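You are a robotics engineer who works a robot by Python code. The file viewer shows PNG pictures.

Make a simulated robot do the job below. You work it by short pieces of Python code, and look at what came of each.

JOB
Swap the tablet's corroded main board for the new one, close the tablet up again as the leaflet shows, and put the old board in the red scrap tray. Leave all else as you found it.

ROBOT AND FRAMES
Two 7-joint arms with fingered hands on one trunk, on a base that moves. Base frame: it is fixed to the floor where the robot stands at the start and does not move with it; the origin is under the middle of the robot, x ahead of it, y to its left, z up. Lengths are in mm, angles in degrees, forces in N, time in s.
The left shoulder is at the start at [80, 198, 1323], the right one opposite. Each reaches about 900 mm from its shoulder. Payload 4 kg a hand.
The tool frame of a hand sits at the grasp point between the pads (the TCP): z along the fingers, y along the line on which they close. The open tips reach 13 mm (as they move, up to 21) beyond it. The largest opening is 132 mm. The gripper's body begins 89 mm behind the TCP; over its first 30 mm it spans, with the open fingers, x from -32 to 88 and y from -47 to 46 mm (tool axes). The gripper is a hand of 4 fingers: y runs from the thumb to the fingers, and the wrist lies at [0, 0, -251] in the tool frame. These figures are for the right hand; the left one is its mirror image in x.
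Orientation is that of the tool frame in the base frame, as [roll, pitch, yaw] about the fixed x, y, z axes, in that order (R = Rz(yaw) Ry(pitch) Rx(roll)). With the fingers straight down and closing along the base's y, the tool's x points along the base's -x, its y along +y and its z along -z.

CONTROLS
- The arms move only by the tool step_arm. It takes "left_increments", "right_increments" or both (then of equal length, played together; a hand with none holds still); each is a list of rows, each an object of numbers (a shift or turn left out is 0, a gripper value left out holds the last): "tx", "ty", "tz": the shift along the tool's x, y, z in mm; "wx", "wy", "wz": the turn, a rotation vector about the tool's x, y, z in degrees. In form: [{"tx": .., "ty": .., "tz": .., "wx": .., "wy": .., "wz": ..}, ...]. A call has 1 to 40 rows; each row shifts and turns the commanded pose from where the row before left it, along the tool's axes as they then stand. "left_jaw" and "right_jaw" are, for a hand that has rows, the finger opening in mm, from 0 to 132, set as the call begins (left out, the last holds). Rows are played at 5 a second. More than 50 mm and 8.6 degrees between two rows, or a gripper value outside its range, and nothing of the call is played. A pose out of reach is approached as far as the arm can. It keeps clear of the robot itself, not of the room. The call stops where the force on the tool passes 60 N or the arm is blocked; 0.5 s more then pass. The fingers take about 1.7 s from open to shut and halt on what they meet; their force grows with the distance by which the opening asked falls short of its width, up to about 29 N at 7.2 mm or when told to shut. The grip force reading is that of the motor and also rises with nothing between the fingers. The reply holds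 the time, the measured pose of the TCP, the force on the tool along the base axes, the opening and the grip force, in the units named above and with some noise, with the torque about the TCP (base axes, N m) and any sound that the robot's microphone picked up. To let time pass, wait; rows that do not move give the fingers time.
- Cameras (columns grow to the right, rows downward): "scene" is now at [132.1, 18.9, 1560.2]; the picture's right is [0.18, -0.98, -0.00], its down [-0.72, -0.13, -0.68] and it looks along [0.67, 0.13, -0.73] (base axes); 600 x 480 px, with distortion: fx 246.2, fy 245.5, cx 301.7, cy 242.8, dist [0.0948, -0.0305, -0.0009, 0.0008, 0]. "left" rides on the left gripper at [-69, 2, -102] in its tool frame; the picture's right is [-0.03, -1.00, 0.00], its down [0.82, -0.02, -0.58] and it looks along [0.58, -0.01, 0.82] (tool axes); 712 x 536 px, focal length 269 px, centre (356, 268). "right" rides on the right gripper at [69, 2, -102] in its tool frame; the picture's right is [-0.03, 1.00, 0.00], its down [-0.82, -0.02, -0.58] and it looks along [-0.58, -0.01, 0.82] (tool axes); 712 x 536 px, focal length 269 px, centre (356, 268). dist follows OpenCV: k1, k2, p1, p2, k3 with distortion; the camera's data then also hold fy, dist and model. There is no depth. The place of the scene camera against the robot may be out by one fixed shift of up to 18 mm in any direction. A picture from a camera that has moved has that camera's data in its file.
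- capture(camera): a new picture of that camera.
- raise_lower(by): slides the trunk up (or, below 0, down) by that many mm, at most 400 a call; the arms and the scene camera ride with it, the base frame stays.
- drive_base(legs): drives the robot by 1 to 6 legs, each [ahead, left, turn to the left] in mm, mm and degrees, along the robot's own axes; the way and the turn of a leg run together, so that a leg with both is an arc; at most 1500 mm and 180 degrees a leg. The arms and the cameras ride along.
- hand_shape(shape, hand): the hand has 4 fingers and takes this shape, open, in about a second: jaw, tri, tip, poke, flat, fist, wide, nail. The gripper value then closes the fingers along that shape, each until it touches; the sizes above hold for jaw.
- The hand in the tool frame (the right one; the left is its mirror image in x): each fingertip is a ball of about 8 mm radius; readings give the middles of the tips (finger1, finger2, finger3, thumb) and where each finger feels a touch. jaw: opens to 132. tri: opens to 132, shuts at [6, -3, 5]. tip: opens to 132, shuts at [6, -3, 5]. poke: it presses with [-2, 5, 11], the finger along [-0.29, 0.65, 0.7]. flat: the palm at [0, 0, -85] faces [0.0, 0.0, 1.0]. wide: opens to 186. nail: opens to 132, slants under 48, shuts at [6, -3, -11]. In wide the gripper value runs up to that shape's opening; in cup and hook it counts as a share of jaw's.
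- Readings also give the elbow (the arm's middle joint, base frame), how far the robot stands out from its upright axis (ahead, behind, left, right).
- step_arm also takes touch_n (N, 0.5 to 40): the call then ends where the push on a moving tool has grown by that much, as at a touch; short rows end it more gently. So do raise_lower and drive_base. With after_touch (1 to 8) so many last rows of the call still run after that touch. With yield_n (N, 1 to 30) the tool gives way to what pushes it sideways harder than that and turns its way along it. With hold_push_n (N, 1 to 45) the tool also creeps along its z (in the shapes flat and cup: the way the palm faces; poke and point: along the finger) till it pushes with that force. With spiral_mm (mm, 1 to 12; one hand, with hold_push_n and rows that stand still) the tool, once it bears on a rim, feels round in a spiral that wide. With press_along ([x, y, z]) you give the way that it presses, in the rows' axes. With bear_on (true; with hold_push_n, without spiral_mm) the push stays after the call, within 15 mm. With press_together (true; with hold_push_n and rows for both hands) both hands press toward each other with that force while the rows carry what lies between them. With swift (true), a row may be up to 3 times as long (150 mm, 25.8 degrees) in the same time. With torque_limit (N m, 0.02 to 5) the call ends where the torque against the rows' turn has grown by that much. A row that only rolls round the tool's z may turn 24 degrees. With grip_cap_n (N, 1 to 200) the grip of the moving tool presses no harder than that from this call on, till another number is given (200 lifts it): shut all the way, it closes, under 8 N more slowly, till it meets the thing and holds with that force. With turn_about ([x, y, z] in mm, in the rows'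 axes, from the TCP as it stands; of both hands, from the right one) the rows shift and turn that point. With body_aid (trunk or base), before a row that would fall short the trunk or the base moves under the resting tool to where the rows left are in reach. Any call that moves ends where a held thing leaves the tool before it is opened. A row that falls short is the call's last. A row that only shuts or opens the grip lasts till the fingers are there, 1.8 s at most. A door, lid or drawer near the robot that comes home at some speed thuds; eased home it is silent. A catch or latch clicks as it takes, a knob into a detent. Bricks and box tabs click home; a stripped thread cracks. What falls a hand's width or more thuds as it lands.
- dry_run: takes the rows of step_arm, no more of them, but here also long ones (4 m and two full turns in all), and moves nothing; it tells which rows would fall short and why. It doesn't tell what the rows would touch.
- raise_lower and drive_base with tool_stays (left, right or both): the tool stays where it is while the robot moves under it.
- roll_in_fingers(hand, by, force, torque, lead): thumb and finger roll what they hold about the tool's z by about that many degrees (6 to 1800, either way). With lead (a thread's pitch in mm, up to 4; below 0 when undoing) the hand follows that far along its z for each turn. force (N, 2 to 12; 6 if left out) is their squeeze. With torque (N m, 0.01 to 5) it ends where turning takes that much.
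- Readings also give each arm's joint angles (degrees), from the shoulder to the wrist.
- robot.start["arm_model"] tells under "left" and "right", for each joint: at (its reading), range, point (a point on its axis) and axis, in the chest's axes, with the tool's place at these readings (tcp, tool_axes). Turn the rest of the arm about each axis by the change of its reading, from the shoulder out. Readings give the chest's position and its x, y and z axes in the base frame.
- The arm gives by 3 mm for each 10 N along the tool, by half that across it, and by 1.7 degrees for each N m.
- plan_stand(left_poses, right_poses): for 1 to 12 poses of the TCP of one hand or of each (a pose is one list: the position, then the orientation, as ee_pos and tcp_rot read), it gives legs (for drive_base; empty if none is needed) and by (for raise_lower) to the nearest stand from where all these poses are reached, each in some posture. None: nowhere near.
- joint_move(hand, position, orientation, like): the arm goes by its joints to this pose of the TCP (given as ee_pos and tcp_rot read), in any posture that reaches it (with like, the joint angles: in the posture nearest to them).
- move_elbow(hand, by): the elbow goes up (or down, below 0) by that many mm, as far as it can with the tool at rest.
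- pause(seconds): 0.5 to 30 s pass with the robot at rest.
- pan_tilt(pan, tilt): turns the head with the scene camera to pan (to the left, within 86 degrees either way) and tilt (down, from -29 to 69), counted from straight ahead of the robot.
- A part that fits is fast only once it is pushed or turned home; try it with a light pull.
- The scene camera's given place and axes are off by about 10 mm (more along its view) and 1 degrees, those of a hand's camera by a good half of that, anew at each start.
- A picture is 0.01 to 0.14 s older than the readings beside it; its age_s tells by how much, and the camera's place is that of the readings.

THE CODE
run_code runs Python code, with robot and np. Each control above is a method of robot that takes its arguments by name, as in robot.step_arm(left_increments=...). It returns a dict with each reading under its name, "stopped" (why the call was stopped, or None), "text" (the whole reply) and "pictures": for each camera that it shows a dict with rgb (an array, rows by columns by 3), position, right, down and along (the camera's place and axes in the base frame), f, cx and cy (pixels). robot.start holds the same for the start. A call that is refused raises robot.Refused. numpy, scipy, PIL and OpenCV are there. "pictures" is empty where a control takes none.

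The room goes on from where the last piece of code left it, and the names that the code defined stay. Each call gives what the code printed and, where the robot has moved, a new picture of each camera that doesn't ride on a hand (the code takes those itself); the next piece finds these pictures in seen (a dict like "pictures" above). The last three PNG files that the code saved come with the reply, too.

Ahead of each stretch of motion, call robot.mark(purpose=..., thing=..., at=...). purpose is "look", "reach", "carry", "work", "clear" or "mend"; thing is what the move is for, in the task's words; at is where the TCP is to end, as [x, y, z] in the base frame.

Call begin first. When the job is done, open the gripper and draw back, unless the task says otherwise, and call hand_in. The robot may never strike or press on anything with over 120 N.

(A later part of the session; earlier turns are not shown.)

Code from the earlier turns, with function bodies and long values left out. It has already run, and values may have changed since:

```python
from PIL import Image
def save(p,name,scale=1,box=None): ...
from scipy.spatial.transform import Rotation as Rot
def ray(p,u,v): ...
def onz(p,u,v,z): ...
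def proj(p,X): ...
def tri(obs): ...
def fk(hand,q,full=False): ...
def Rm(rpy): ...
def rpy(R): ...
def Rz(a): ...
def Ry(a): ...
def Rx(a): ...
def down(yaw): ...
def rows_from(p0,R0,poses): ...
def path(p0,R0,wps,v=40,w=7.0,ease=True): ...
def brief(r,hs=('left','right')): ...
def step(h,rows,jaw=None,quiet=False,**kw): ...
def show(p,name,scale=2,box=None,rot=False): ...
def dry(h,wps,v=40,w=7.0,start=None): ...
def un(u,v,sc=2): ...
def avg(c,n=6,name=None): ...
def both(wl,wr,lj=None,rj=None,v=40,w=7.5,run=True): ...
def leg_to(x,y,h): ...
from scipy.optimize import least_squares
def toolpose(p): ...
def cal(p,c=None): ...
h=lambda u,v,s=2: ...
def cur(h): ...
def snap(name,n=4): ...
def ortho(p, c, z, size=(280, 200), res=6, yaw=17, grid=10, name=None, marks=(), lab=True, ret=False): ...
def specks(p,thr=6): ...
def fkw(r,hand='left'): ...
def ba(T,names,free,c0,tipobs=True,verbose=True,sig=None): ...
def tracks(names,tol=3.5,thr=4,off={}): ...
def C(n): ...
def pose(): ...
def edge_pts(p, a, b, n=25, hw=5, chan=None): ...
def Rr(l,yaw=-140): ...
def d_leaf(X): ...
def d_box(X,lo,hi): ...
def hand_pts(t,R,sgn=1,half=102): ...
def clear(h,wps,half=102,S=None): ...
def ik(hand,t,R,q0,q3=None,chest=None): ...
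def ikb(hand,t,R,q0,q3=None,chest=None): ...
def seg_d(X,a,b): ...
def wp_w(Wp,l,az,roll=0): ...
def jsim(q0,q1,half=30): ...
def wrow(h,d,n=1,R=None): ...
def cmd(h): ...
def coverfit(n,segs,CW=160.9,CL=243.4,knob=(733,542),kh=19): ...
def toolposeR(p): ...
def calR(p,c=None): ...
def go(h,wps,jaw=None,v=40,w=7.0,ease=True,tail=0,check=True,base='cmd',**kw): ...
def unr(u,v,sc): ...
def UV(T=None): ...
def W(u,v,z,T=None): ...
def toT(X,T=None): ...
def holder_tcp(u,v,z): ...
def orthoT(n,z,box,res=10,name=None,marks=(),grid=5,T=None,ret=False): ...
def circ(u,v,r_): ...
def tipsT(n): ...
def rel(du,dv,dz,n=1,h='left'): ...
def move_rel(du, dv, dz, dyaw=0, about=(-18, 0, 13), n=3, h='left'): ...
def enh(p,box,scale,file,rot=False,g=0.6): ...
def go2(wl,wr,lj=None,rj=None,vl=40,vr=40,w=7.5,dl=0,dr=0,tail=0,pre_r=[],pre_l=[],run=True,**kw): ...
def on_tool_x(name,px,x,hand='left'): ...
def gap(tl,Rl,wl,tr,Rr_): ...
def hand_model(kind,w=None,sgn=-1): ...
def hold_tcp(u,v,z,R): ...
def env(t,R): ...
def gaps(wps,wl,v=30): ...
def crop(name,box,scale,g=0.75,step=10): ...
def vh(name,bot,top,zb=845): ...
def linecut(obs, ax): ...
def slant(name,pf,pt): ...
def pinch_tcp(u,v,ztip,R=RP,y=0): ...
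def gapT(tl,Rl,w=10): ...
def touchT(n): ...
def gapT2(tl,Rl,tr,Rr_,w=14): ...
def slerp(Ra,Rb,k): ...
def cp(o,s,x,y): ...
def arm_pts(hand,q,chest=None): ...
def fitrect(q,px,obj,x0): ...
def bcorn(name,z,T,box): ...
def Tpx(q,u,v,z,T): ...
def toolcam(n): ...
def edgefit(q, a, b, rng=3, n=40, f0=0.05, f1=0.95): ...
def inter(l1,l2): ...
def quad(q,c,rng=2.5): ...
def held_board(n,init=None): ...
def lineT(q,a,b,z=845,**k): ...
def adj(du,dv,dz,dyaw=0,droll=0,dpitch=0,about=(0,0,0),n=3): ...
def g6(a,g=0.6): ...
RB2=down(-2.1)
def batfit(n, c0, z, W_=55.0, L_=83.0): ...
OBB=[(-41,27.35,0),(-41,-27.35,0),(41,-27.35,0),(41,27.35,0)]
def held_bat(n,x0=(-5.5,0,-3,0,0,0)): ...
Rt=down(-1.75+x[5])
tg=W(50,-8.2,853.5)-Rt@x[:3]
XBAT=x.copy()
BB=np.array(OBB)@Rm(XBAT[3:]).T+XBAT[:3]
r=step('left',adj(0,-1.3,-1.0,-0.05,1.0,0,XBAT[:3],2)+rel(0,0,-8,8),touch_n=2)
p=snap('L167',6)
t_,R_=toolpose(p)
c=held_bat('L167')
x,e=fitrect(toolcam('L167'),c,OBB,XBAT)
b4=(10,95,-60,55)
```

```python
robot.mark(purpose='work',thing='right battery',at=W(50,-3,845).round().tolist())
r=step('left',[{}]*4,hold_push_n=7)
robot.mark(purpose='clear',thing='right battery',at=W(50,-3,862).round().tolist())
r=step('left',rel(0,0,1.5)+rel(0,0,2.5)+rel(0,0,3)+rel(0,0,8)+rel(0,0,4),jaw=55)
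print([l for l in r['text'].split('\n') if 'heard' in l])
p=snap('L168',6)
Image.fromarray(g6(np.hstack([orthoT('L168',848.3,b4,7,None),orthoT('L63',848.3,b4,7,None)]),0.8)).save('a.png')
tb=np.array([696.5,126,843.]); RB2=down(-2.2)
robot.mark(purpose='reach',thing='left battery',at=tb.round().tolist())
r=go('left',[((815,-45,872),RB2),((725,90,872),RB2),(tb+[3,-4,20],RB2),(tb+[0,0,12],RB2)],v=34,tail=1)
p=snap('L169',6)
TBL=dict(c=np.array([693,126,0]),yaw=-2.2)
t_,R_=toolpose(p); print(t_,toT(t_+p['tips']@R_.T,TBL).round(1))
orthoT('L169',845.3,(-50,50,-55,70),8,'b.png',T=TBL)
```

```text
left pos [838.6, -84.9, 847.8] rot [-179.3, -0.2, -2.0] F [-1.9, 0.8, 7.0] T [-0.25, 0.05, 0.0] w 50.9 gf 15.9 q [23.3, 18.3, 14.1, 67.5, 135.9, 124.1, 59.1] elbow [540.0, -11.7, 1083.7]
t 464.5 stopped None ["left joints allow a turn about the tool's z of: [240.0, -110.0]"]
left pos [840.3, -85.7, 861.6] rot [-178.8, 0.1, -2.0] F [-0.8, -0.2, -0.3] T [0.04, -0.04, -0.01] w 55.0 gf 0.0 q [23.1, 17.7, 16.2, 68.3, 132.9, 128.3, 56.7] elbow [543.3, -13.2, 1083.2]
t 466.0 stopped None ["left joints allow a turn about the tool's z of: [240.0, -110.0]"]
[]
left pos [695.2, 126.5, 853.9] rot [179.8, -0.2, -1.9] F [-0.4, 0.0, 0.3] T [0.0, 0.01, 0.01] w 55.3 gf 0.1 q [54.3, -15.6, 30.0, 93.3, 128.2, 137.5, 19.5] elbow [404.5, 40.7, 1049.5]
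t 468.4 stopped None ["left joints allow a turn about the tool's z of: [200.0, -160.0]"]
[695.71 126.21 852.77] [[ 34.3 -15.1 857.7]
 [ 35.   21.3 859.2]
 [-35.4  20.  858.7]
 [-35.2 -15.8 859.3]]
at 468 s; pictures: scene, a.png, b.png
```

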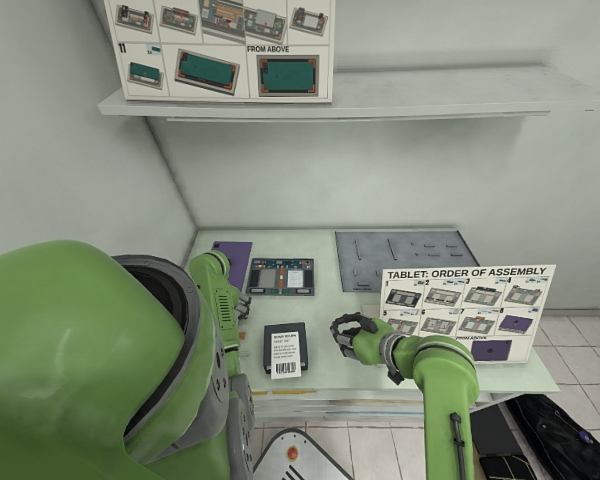

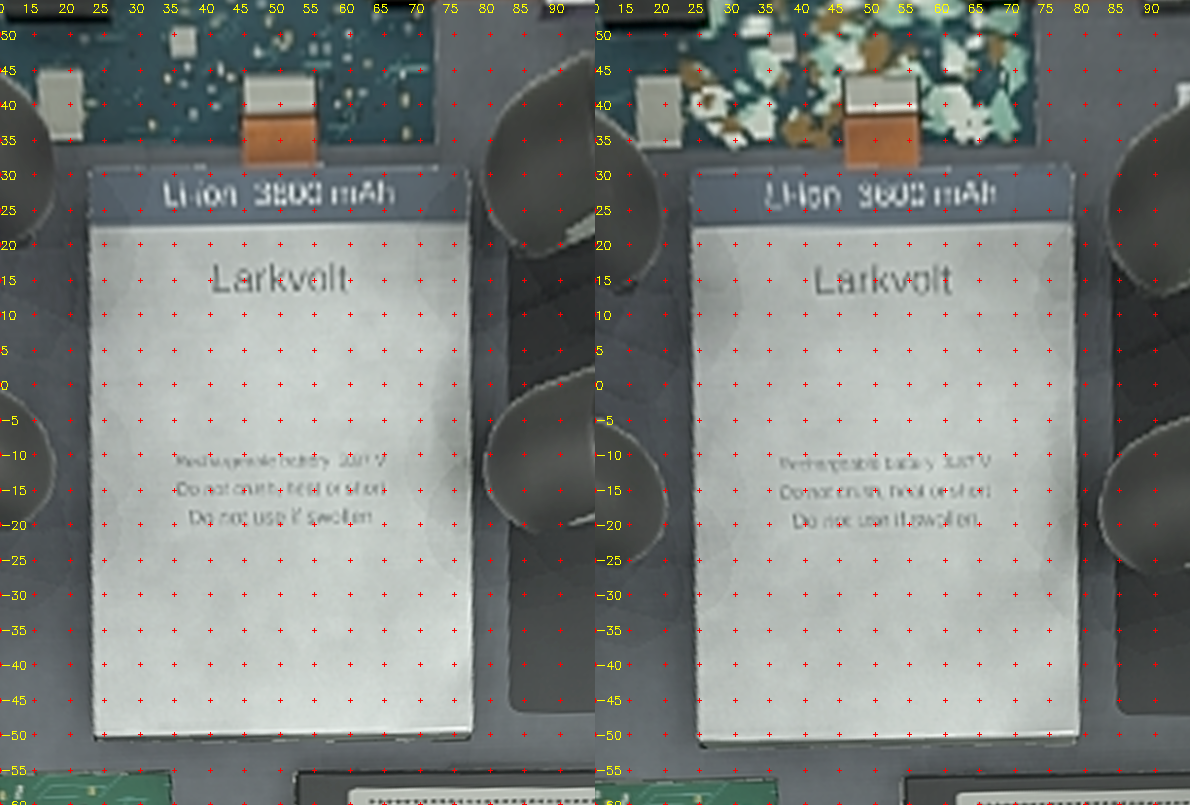

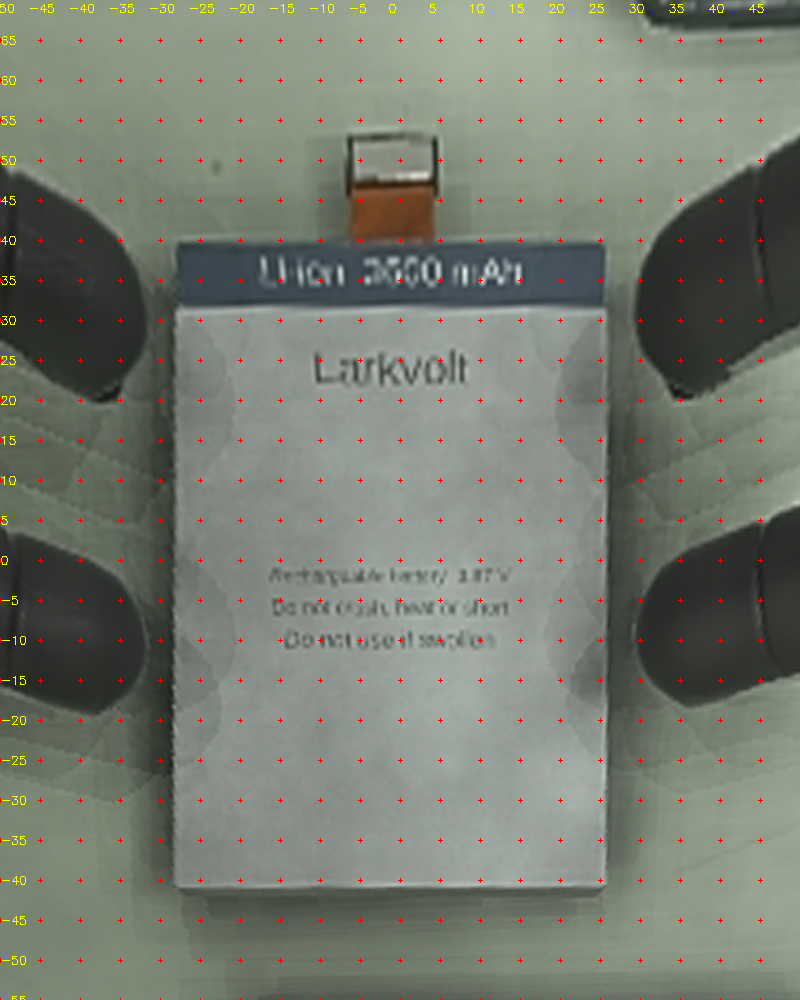

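```python
r=step('left',adj(-0.8,0,-7,-0.25,0,0,(0,0,0),2)+rel(0,0,-8,6),touch_n=2)
r=step('left',[{}]*5,jaw=25,grip_cap_n=16)
print(r['left_fingertips'],r.get('left_touch'))
p=snap('L170',4)
if r.get('left_touch') and sum(x is not None for x in r['left_touch'])>=3:
    robot.mark(purpose='carry',thing='left battery',at=W(-53,-4,846).round().tolist())
    r=step('left',rel(0,0,3)+rel(0,0,4)+rel(0,0,5)+[{}])
    print(r['left_fingertips'],r.get('left_touch'))
p=snap('L171',5); show(p,'a.png',1.5)
for n in('L170','L171'):
    x,e=fitrect(toolcam(n),held_bat(n,(-3.5,0,-2,0,0,0)),OBB,[-5,0,-3,0,0,0]); print(x.round(2),e)
```

```text
left pos [696.1, 128.3, 842.9] rot [179.9, -0.1, -2.6] F [0.2, 0.1, 0.5] T [-0.02, 0.05, 0.01] w 55.3 gf 0.1 q [54.3, -14.5, 28.0, 92.5, 130.1, 134.4, 21.1] elbow [405.1, 42.2, 1044.7]
t 470.5 stopped stopped in row 8 (left hand): the force on the tool changed by as much as was asked; the commanded pose now lies on the row's line, as far along as the tool got ["left joints allow a turn about the tool's z of: [200.0, -150.0]", "stopped in row 8 (left hand): the force on the tool changed by as much as was asked; the commanded pose now lies on the row's line, as far along as the tool got"]
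left pos [696.7, 127.4, 843.5] rot [-179.9, 0.2, -2.6] F [-0.2, -0.2, 2.2] T [0.07, 0.07, -0.03] w 50.3 gf 16.3 q [54.2, -14.4, 28.2, 92.4, 129.8, 134.7, 20.9] elbow [403.4, 43.1, 1047.7]
t 472.2 stopped None ["left joints allow a turn about the tool's z of: [200.0, -150.0]"]
[[-17.8, 31.9, -9.2], [18.1, 31.5, -8.9], [18.5, -31.0, -8.9], [-18.8, -31.8, -7.5]] [[-20.5, 27.7, -0.6], [18.6, 28.0, -1.6], [18.6, -28.4, -1.3], [-21.2, -27.9, -0.1]]
left pos [696.5, 127.3, 854.4] rot [179.8, -0.1, -2.5] F [0.0, 0.4, 0.1] T [0.02, -0.03, -0.04] w 50.6 gf 16.0 q [54.3, -15.2, 30.0, 92.9, 128.0, 137.4, 19.0] elbow [405.4, 43.3, 1047.7]
t 473.2 stopped None ["left joints allow a turn about the tool's z of: [200.0, -150.0]"]
[[-18.0, 31.0, -9.5], [18.1, 31.5, -8.9], [18.5, -31.0, -8.9], [-19.0, -32.6, -6.6]] [[-18.2, 28.0, -0.9], [20.4, 27.9, -0.8], [18.2, -28.0, -0.5], [-16.1, -27.8, 1.0]]
[-4.06 -0.1  -1.62 -1.05 -0.05 -0.05] 0.20818842695615558
[-5.04 -0.28 -2.1  -2.13  0.88  0.47] 0.4448893519870012
at 473 s; pictures: scene, a.png
```

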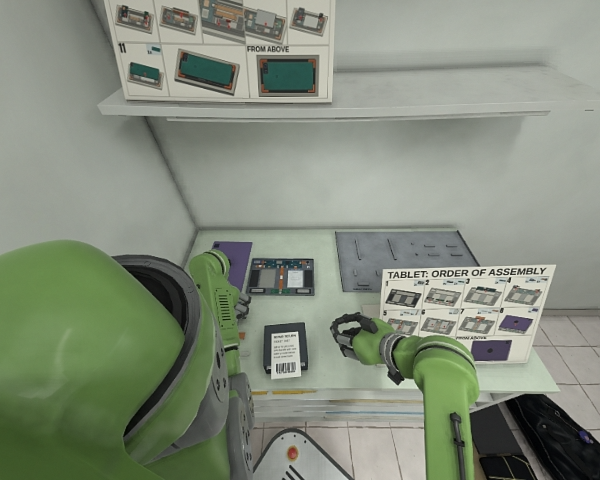

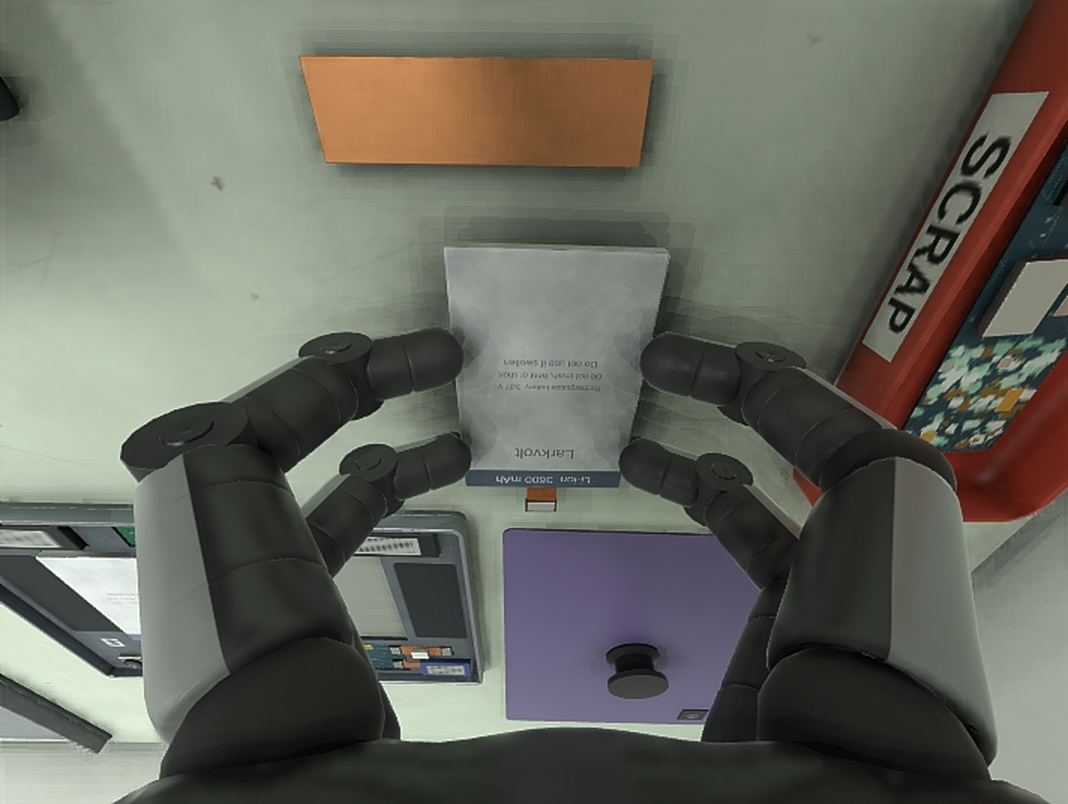

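```python
XBAT=np.array([-4.3,-0.15,-1.8,-1.3,0.1,0.0])
Rt=down(-1.85)@Rx(0.8); tg=W(-53,-8.4,853.8)-Rt@XBAT[:3]
r=go('left',[((708,117,863),RB2),((795,50,864),Rt),(tg+[-5,4,8],Rt),(tg,Rt)],v=20,tail=1)
print(r['left_fingertips'],r.get('left_touch'))
p=snap('L172',6); t_,R_=toolpose(p)
c=held_bat('L172',XBAT); x,e=fitrect(toolcam('L172'),c,OBB,XBAT); print(c.round(1).tolist(),x.round(2),e)
print(toT(t_+(np.array(OBB)@Rm(x[3:]).T+x[:3])@R_.T).round(2))
orthoT('L172',845,(-100,0,-65,60),8,'b.png')
Image.fromarray(crop('L172',(280,135,460,180),7,g=0.7)).save('a.png')
```

```text
left pos [842.1, 18.5, 853.0] rot [-179.2, 0.0, -1.5] F [0.5, 0.7, -0.8] T [-0.03, -0.01, -0.02] w 41.8 gf 15.7 q [35.9, 14.3, 17.8, 70.0, 133.9, 127.5, 44.9] elbow [535.5, 26.4, 1079.5]
t 476.0 stopped None ["left joints allow a turn about the tool's z of: [220.0, -130.0]"]
[[-18.1, 28.1, -9.6], [17.6, 27.4, -10.9], [18.5, -15.8, -14.6], [-19.1, -34.7, -7.6]] [[-22.3, 24.8, -2.1], [14.2, 22.4, -1.8], None, [-20.9, -32.7, 0.7]]
[[297.2, 168.0], [454.1, 164.2], [417.2, 319.2], [315.0, 328.1]] [-5.25 -2.84 -4.28 -7.93 -2.75 -0.4 ] 0.31123974480533434
[[-28.89 -47.31 862.55]
 [-83.14 -48.79 855.65]
 [-84.87  33.1  851.7 ]
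 [-30.62  34.58 858.59]]
at 476 s; pictures: scene, b.png, a.png
```

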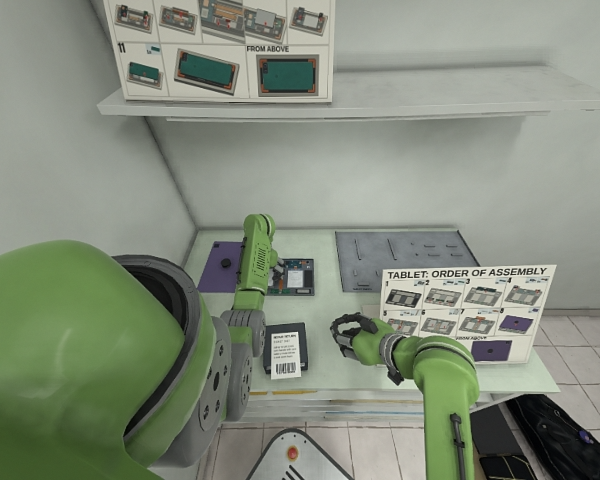

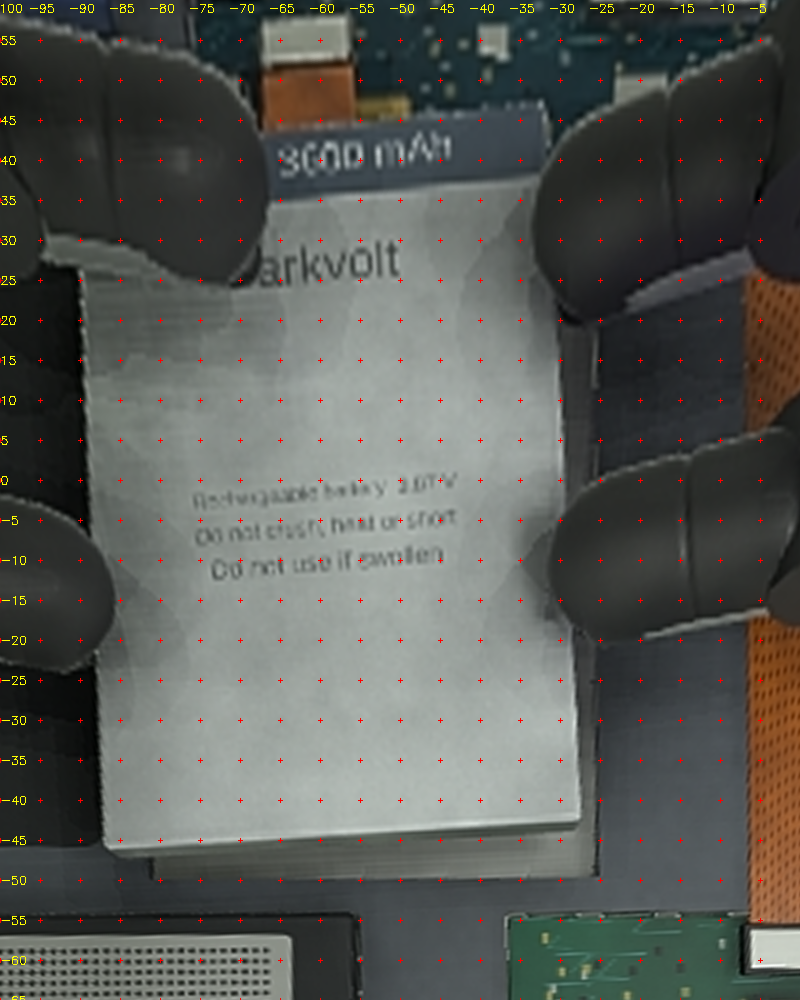

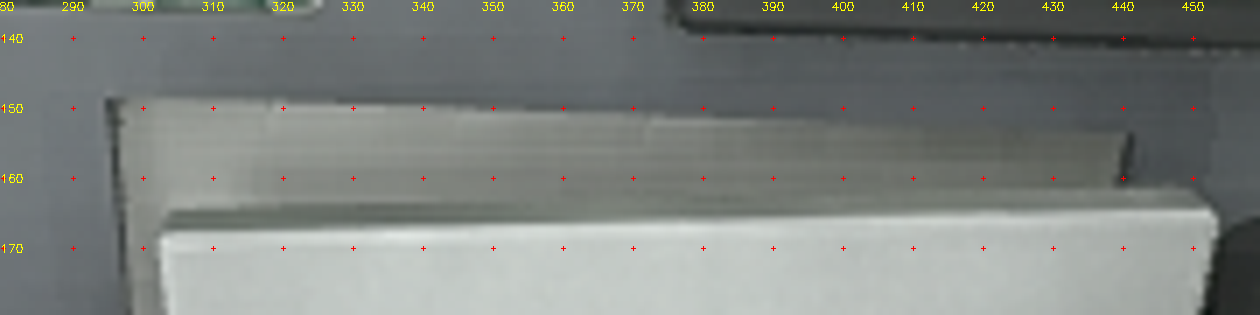

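```python
q=C('L172'); qq=toolcam('L172')
def px_of(u,v): return proj(q,W(u,v,845))[0]
pts=[(302.3,167.4),(453.6,164.2),px_of(-32.2,47.3),px_of(-31.5,38.0),px_of(-89.8,26)]
obj=[(-41,27.35,0),(-41,-27.35,0),(41,27.35,0),(32.7,27.35,0)]
def res(x):
    Rb=Rm(list(x[3:6])); r1=(proj(qq,np.array(obj)@Rb.T+x[:3])-np.array(pts[:4])).ravel()
    r2=(proj(qq,np.array([[x[6],-27.35,0]])@Rb.T+x[:3])-np.array(pts[4])).ravel()
    r3=(proj(qq,np.array([[32.7,x[7],0]])@Rb.T+x[:3])-px_of(-66.3,34.8)).ravel()
    return np.r_[r1,r2,r3]
so=least_squares(res,[-5,-3,-3,-7,-2,0,25,-5]); x=so.x[:6]; print(so.x.round(2),np.abs(so.fun).max())
Xw=toT(t_+(np.array(OBB)@Rm(list(x[3:])).T+x[:3])@R_.T); print(Xw.round(2))
pk=toT(np.array([onz(q,294.8,148.3,845),onz(q,441.7,153.6,845)])); print(pk.round(2))
Rw=R_@Rm(list(x[3:])); print(Rot.from_matrix(Rw).as_euler('xyz',degrees=True))
```

```text
[-4.02 -4.54 -0.92 -3.63 -0.49 -1.94 26.82 -4.64] 0.4412125445471702
[[-29.4  -45.53 855.53]
 [-83.97 -48.15 852.72]
 [-87.86  33.75 852.03]
 [-33.3   36.37 854.84]]
[[-25.17 -49.65 845.  ]
 [-81.28 -49.97 845.  ]]
[177.05   0.48   0.47]
at 476 s; pictures: none, as the robot has not moved
```

```python
XBAT=x.copy()
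r=step('left',adj(5.2,-2.4,-1.8,-2.4,3.0,0,XBAT[:3],3)+[{}])
print(r['left_fingertips'],r.get('left_touch'),[l for l in r['text'].split('\n') if 'heard' in l])
p=snap('L173',6); t_,R_=toolpose(p)
orthoT('L173',845,(-100,0,-65,60),8,'b.png')
Image.fromarray(crop('L173',(280,135,470,180),7,g=0.7)).save('a.png')
```

```text
left pos [838.5, 13.6, 851.2] rot [-176.3, 0.0, -4.1] F [0.1, -0.6, -0.9] T [-0.02, -0.02, 0.03] w 41.8 gf 16.5 q [33.6, 13.4, 18.2, 70.3, 131.0, 127.2, 44.1] elbow [530.6, 21.4, 1075.5]
t 476.9 stopped None ["left joints allow a turn about the tool's z of: [220.0, -130.0]"]
[[-18.1, 28.1, -9.6], [17.6, 27.4, -10.9], [18.5, -15.8, -14.6], [-19.1, -34.7, -7.6]] [[-22.7, 25.6, -2.2], [14.0, 23.1, -1.8], None, [-20.5, -32.0, 0.2]] []
at 477 s; pictures: scene, b.png, a.png
```

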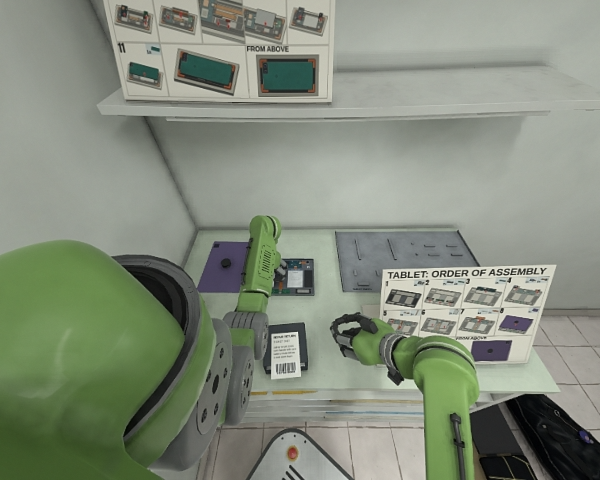

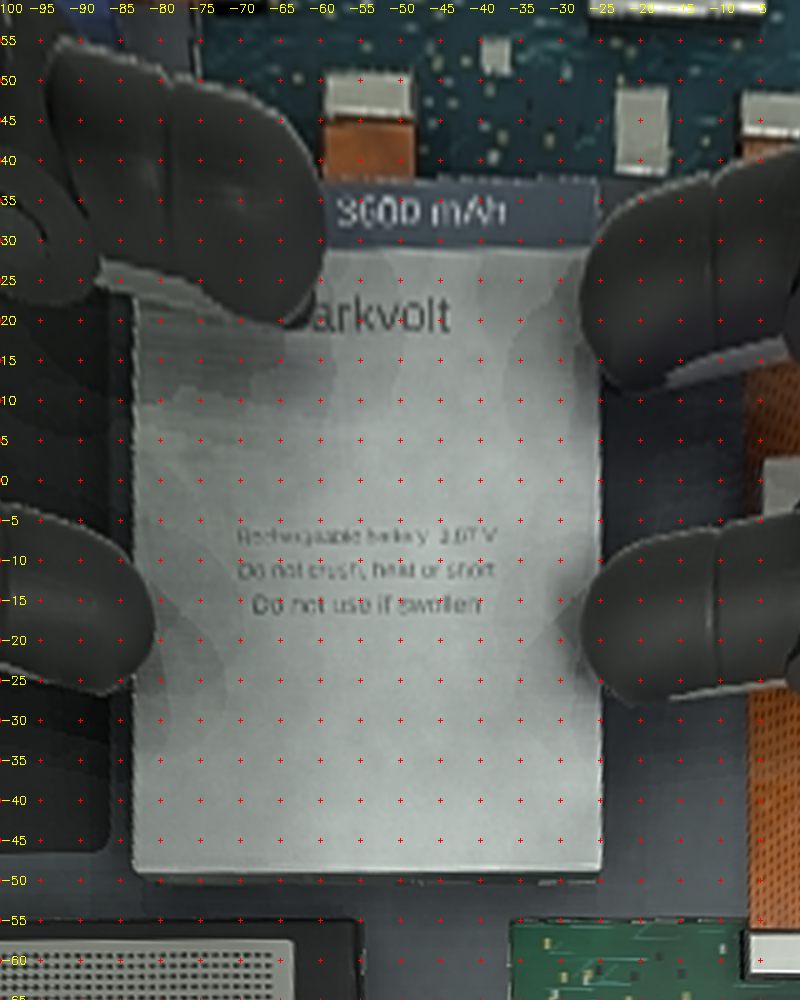

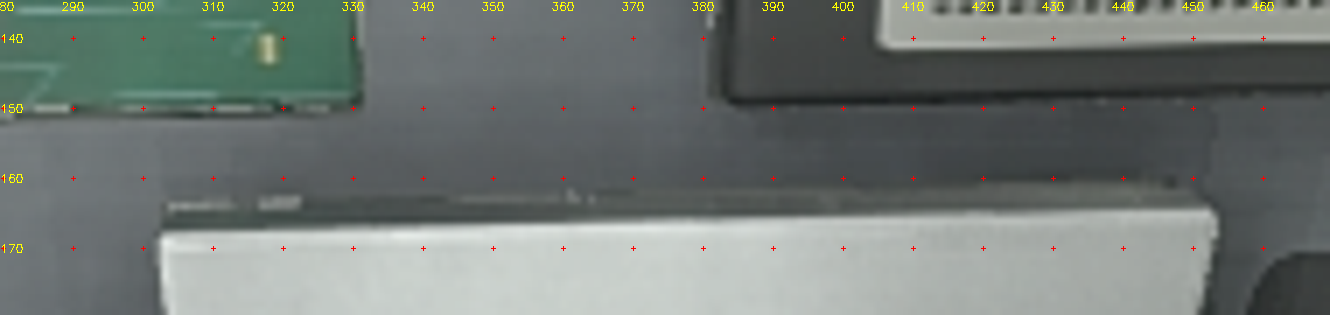

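```python
Xw=toT(t_+(np.array(OBB)@Rm(list(XBAT[3:])).T+XBAT[:3])@R_.T); print(Xw.round(2))
du=-53.1-Xw[:2,0].mean(); dv=-50.5+0.55-Xw[:2,1].mean(); print(du,dv)
r=step('left',adj(du,dv,-0.5,0,0,0,XBAT[:3],1)+rel(0,0,-7,7),touch_n=2.5)
print(r['left_fingertips'],r.get('left_touch'),[l for l in r['text'].split('\n') if 'heard' in l])
p=snap('L174',6); t_,R_=toolpose(p)
orthoT('L174',845,(-100,0,-65,60),8,'b.png')
Image.fromarray(crop('L174',(280,135,470,180),7,g=0.7)).save('a.png')
```

```text
[[-25.87 -50.66 851.43]
 [-80.57 -50.84 851.45]
 [-80.83  31.16 850.8 ]
 [-26.13  31.34 850.79]]
0.11706236010022764 0.7978872701583128
left pos [840.5, 13.4, 850.0] rot [-176.4, 0.0, -4.1] F [0.3, -0.8, 0.3] T [-0.05, -0.05, -0.01] w 41.0 gf 16.3 q [33.6, 13.7, 18.0, 70.0, 131.3, 126.9, 44.4] elbow [532.0, 22.6, 1078.7]
t 478.1 stopped stopped in row 3 (left hand): the force on the tool changed by as much as was asked; the commanded pose now lies on the row's line, as far along as the tool got ["left joints allow a turn about the tool's z of: [220.0, -130.0]", "stopped in row 3 (left hand): the force on the tool changed by as much as was asked; the commanded pose now lies on the row's line, as far along as the tool got"]
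[[-18.2, 28.6, -9.6], [18.3, 27.9, -9.4], [18.5, -15.8, -14.6], [-18.8, -33.7, -7.0]] [[-22.0, 24.8, -1.2], [14.8, 23.9, -1.1], None, [-17.3, -30.3, 0.9]] []
at 478 s; pictures: scene, b.png, a.png
```

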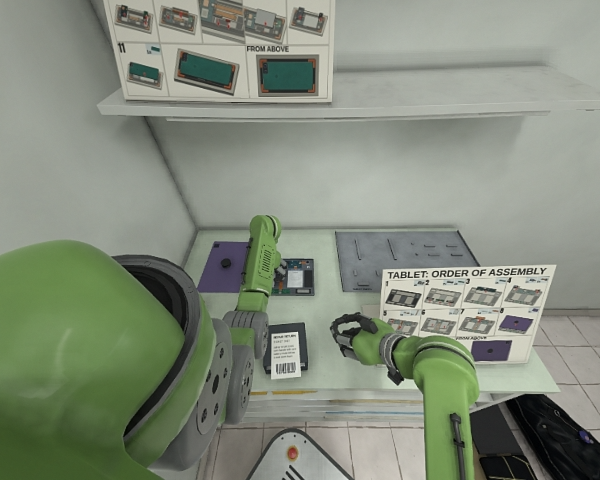

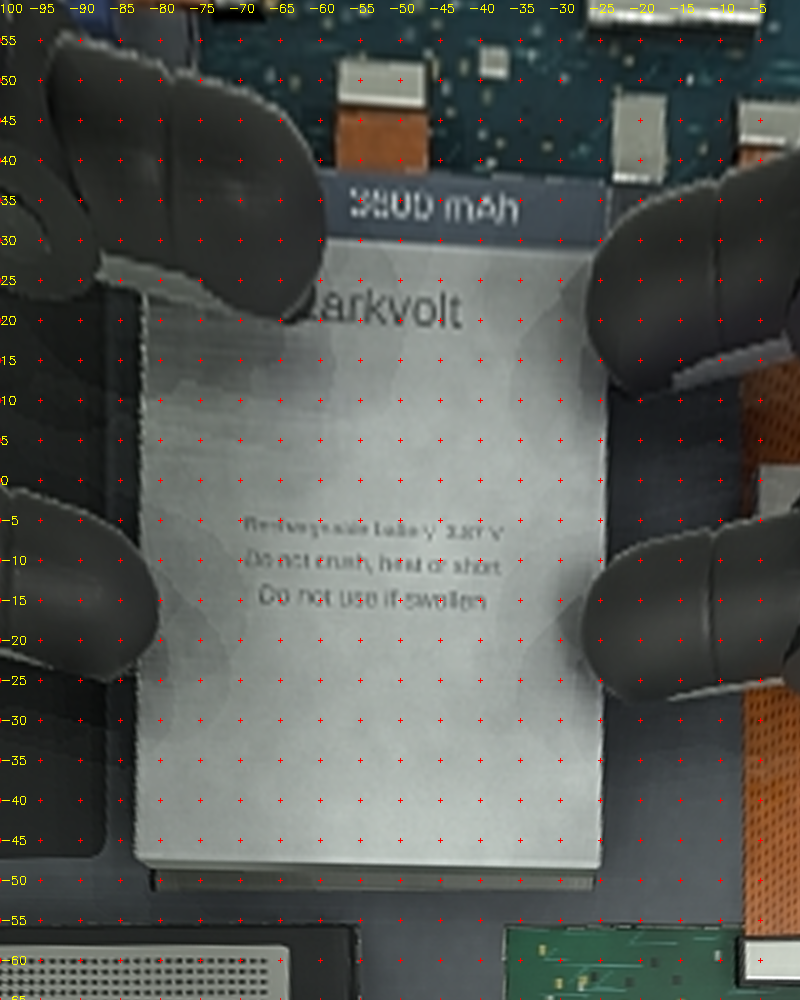

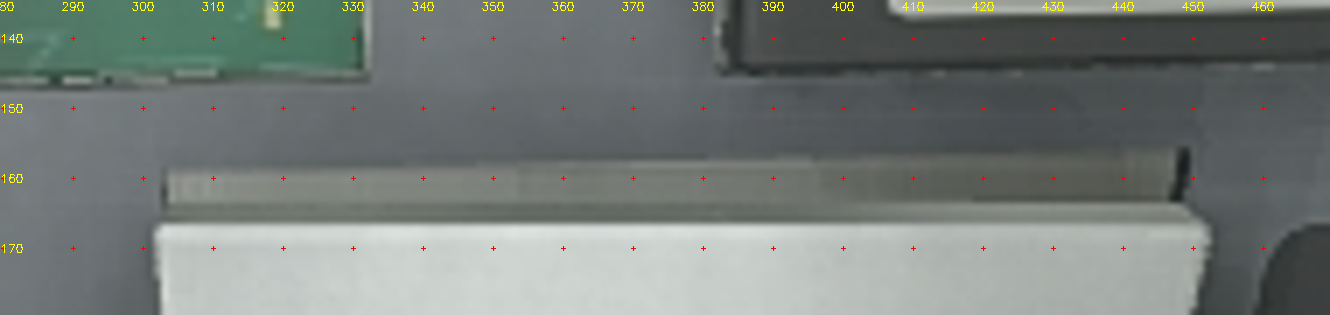

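```python
robot.mark(purpose='work',thing='left battery',at=W(-49,-4,847).round().tolist())
ab=np.array([-45.3,-3.2,-1.0])
r=step('left',adj(0,-2.1,0.2,1.2,0,0,ab,3)+rel(0,0,-5,5),touch_n=3.5)
print(r['left_fingertips'],r.get('left_touch'),[l for l in r['text'].split('\n') if 'heard' in l])
p=snap('L175',6); t_,R_=toolpose(p)
orthoT('L175',845,(-100,0,-65,60),8,'b.png')
Image.fromarray(crop('L175',(280,135,470,180),7,g=0.7)).save('a.png')
```

```text
left pos [837.0, 16.3, 849.4] rot [-176.6, 0.3, -2.8] F [-0.4, 0.6, 0.8] T [-0.05, 0.07, -0.01] w 40.8 gf 15.7 q [33.8, 13.2, 18.1, 70.4, 131.1, 127.4, 45.0] elbow [531.5, 22.8, 1077.5]
t 480.0 stopped stopped in row 7 (left hand): the force on the tool changed by as much as was asked; the commanded pose now lies on the row's line, as far along as the tool got ["left joints allow a turn about the tool's z of: [220.0, -130.0]", "stopped in row 7 (left hand): the force on the tool changed by as much as was asked; the commanded pose now lies on the row's line, as far along as the tool got"]
[[-18.2, 28.6, -9.6], [17.7, 27.9, -8.5], [18.5, -15.8, -14.6], [-18.8, -33.7, -7.0]] [[-22.0, 24.9, -1.0], [15.2, 23.6, 0.6], None, [-16.9, -31.8, 1.5]] []
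at 480 s; pictures: scene, b.png, a.png
```

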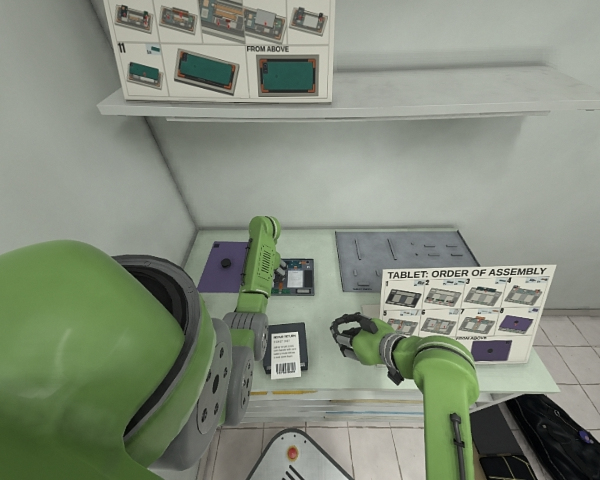

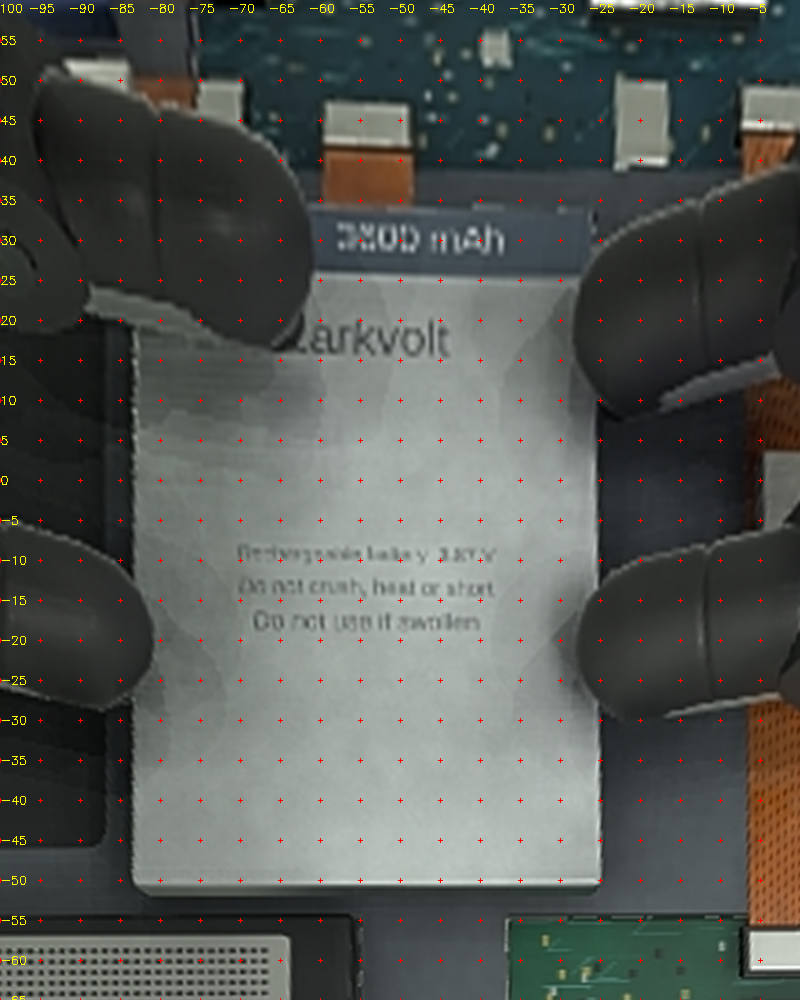

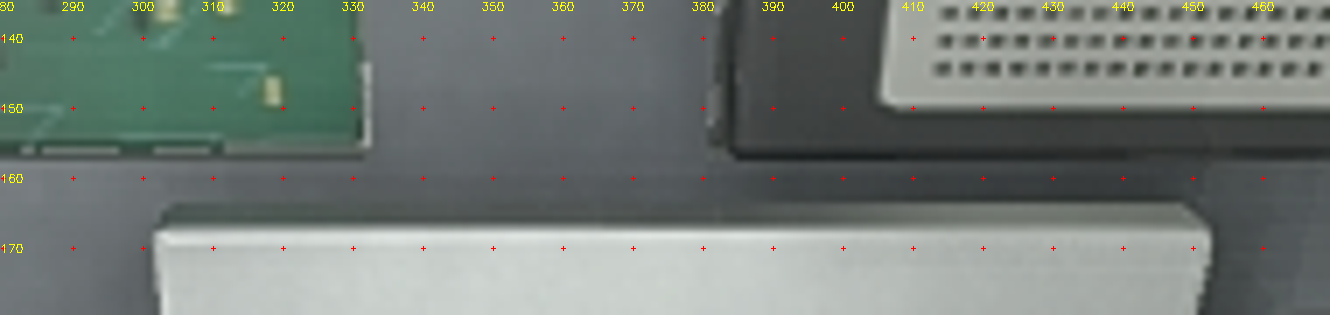

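```python
R_=cur('left')[1]; dn=(R_.T@np.array([0,0,-1.])).tolist()
r=step('left',rel(0,2.5,0,5)+[{}]*3,hold_push_n=3,press_along=dn)
print(r['left_fingertips'],r.get('left_touch'),[l for l in r['text'].split('\n') if 'heard' in l])
p=snap('L176',6); t_,R_=toolpose(p)
orthoT('L176',845,(-100,0,-65,60),8,'b.png')
Image.fromarray(crop('L176',(280,135,470,180),7,g=0.7)).save('a.png')
```

```text
left pos [838.0, 16.0, 849.4] rot [-176.5, 0.0, -2.9] F [-0.4, 0.5, 0.0] T [-0.03, -0.07, 0.01] w 40.8 gf 16.2 q [33.8, 13.6, 17.8, 70.1, 131.5, 126.8, 45.4] elbow [530.6, 21.4, 1077.9]
t 481.9 stopped None ["left joints allow a turn about the tool's z of: [220.0, -120.0]"]
[[-18.2, 28.6, -9.6], [17.7, 27.9, -8.5], [18.5, -15.8, -14.6], [-18.8, -33.7, -7.0]] [[-22.5, 25.2, -0.9], [15.8, 24.2, 0.3], None, [-16.7, -31.2, 1.3]] []
at 482 s; pictures: scene, b.png, a.png
```

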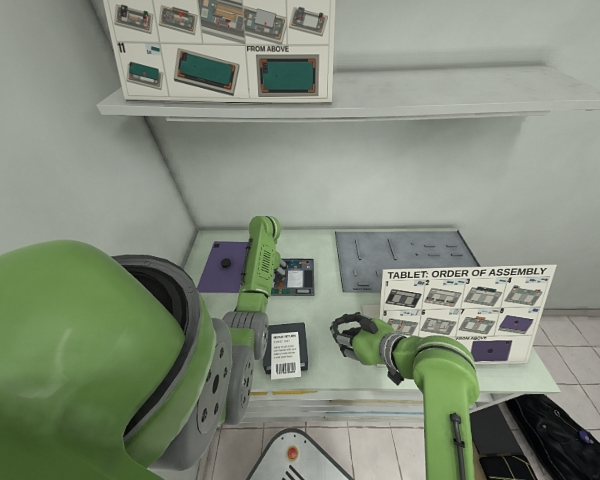

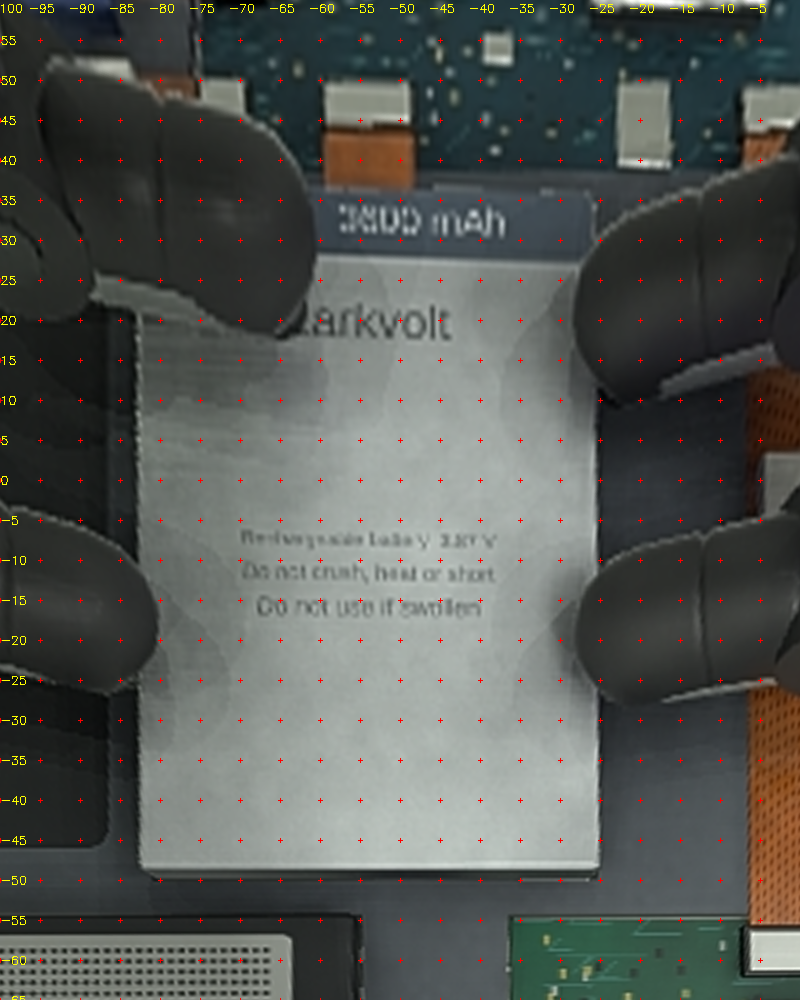

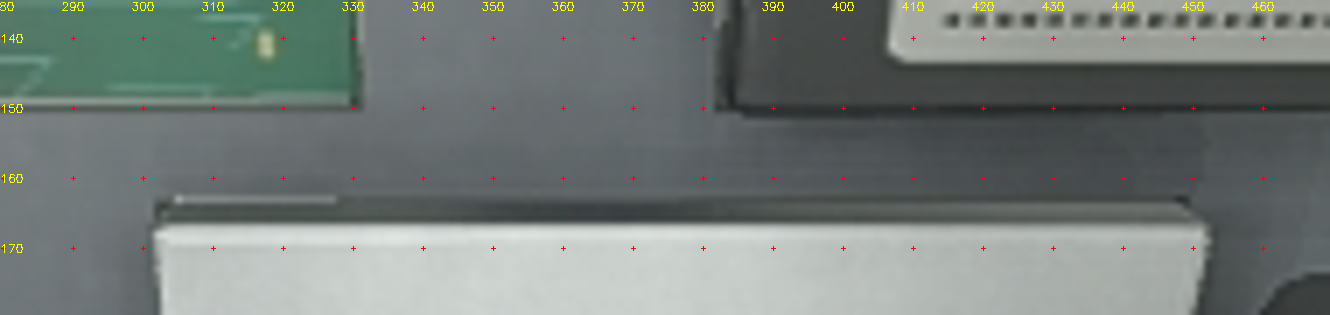

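```python
r=step('left',rel(0,0.4,0,2)+[{}]*5,hold_push_n=8,press_along=dn)
print(r['left_fingertips'],r.get('left_touch'),[l for l in r['text'].split('\n') if 'heard' in l])
p=snap('L177',6); t_,R_=toolpose(p)
orthoT('L177',845,(-100,0,-65,60),8,'b.png')
Image.fromarray(crop('L177',(280,135,470,180),7,g=0.7)).save('a.png')
```

```text
left pos [839.5, 15.4, 848.6] rot [-176.6, -0.1, -3.0] F [-2.3, 1.5, 7.1] T [-0.06, 0.01, -0.02] w 40.8 gf 15.8 q [33.8, 14.0, 17.4, 69.8, 132.0, 126.1, 45.8] elbow [532.5, 21.6, 1074.4]
t 483.4 stopped None ["left joints allow a turn about the tool's z of: [220.0, -120.0]", 'heard: snap']
[[-18.2, 28.6, -9.6], [17.7, 27.6, -8.4], [18.5, -15.8, -14.6], [-18.8, -33.7, -7.0]] [[-22.0, 25.0, -1.4], [14.9, 24.1, -1.6], None, [-17.6, -30.9, 1.0]] ['heard: snap']
at 483 s; pictures: scene, b.png, a.png
```

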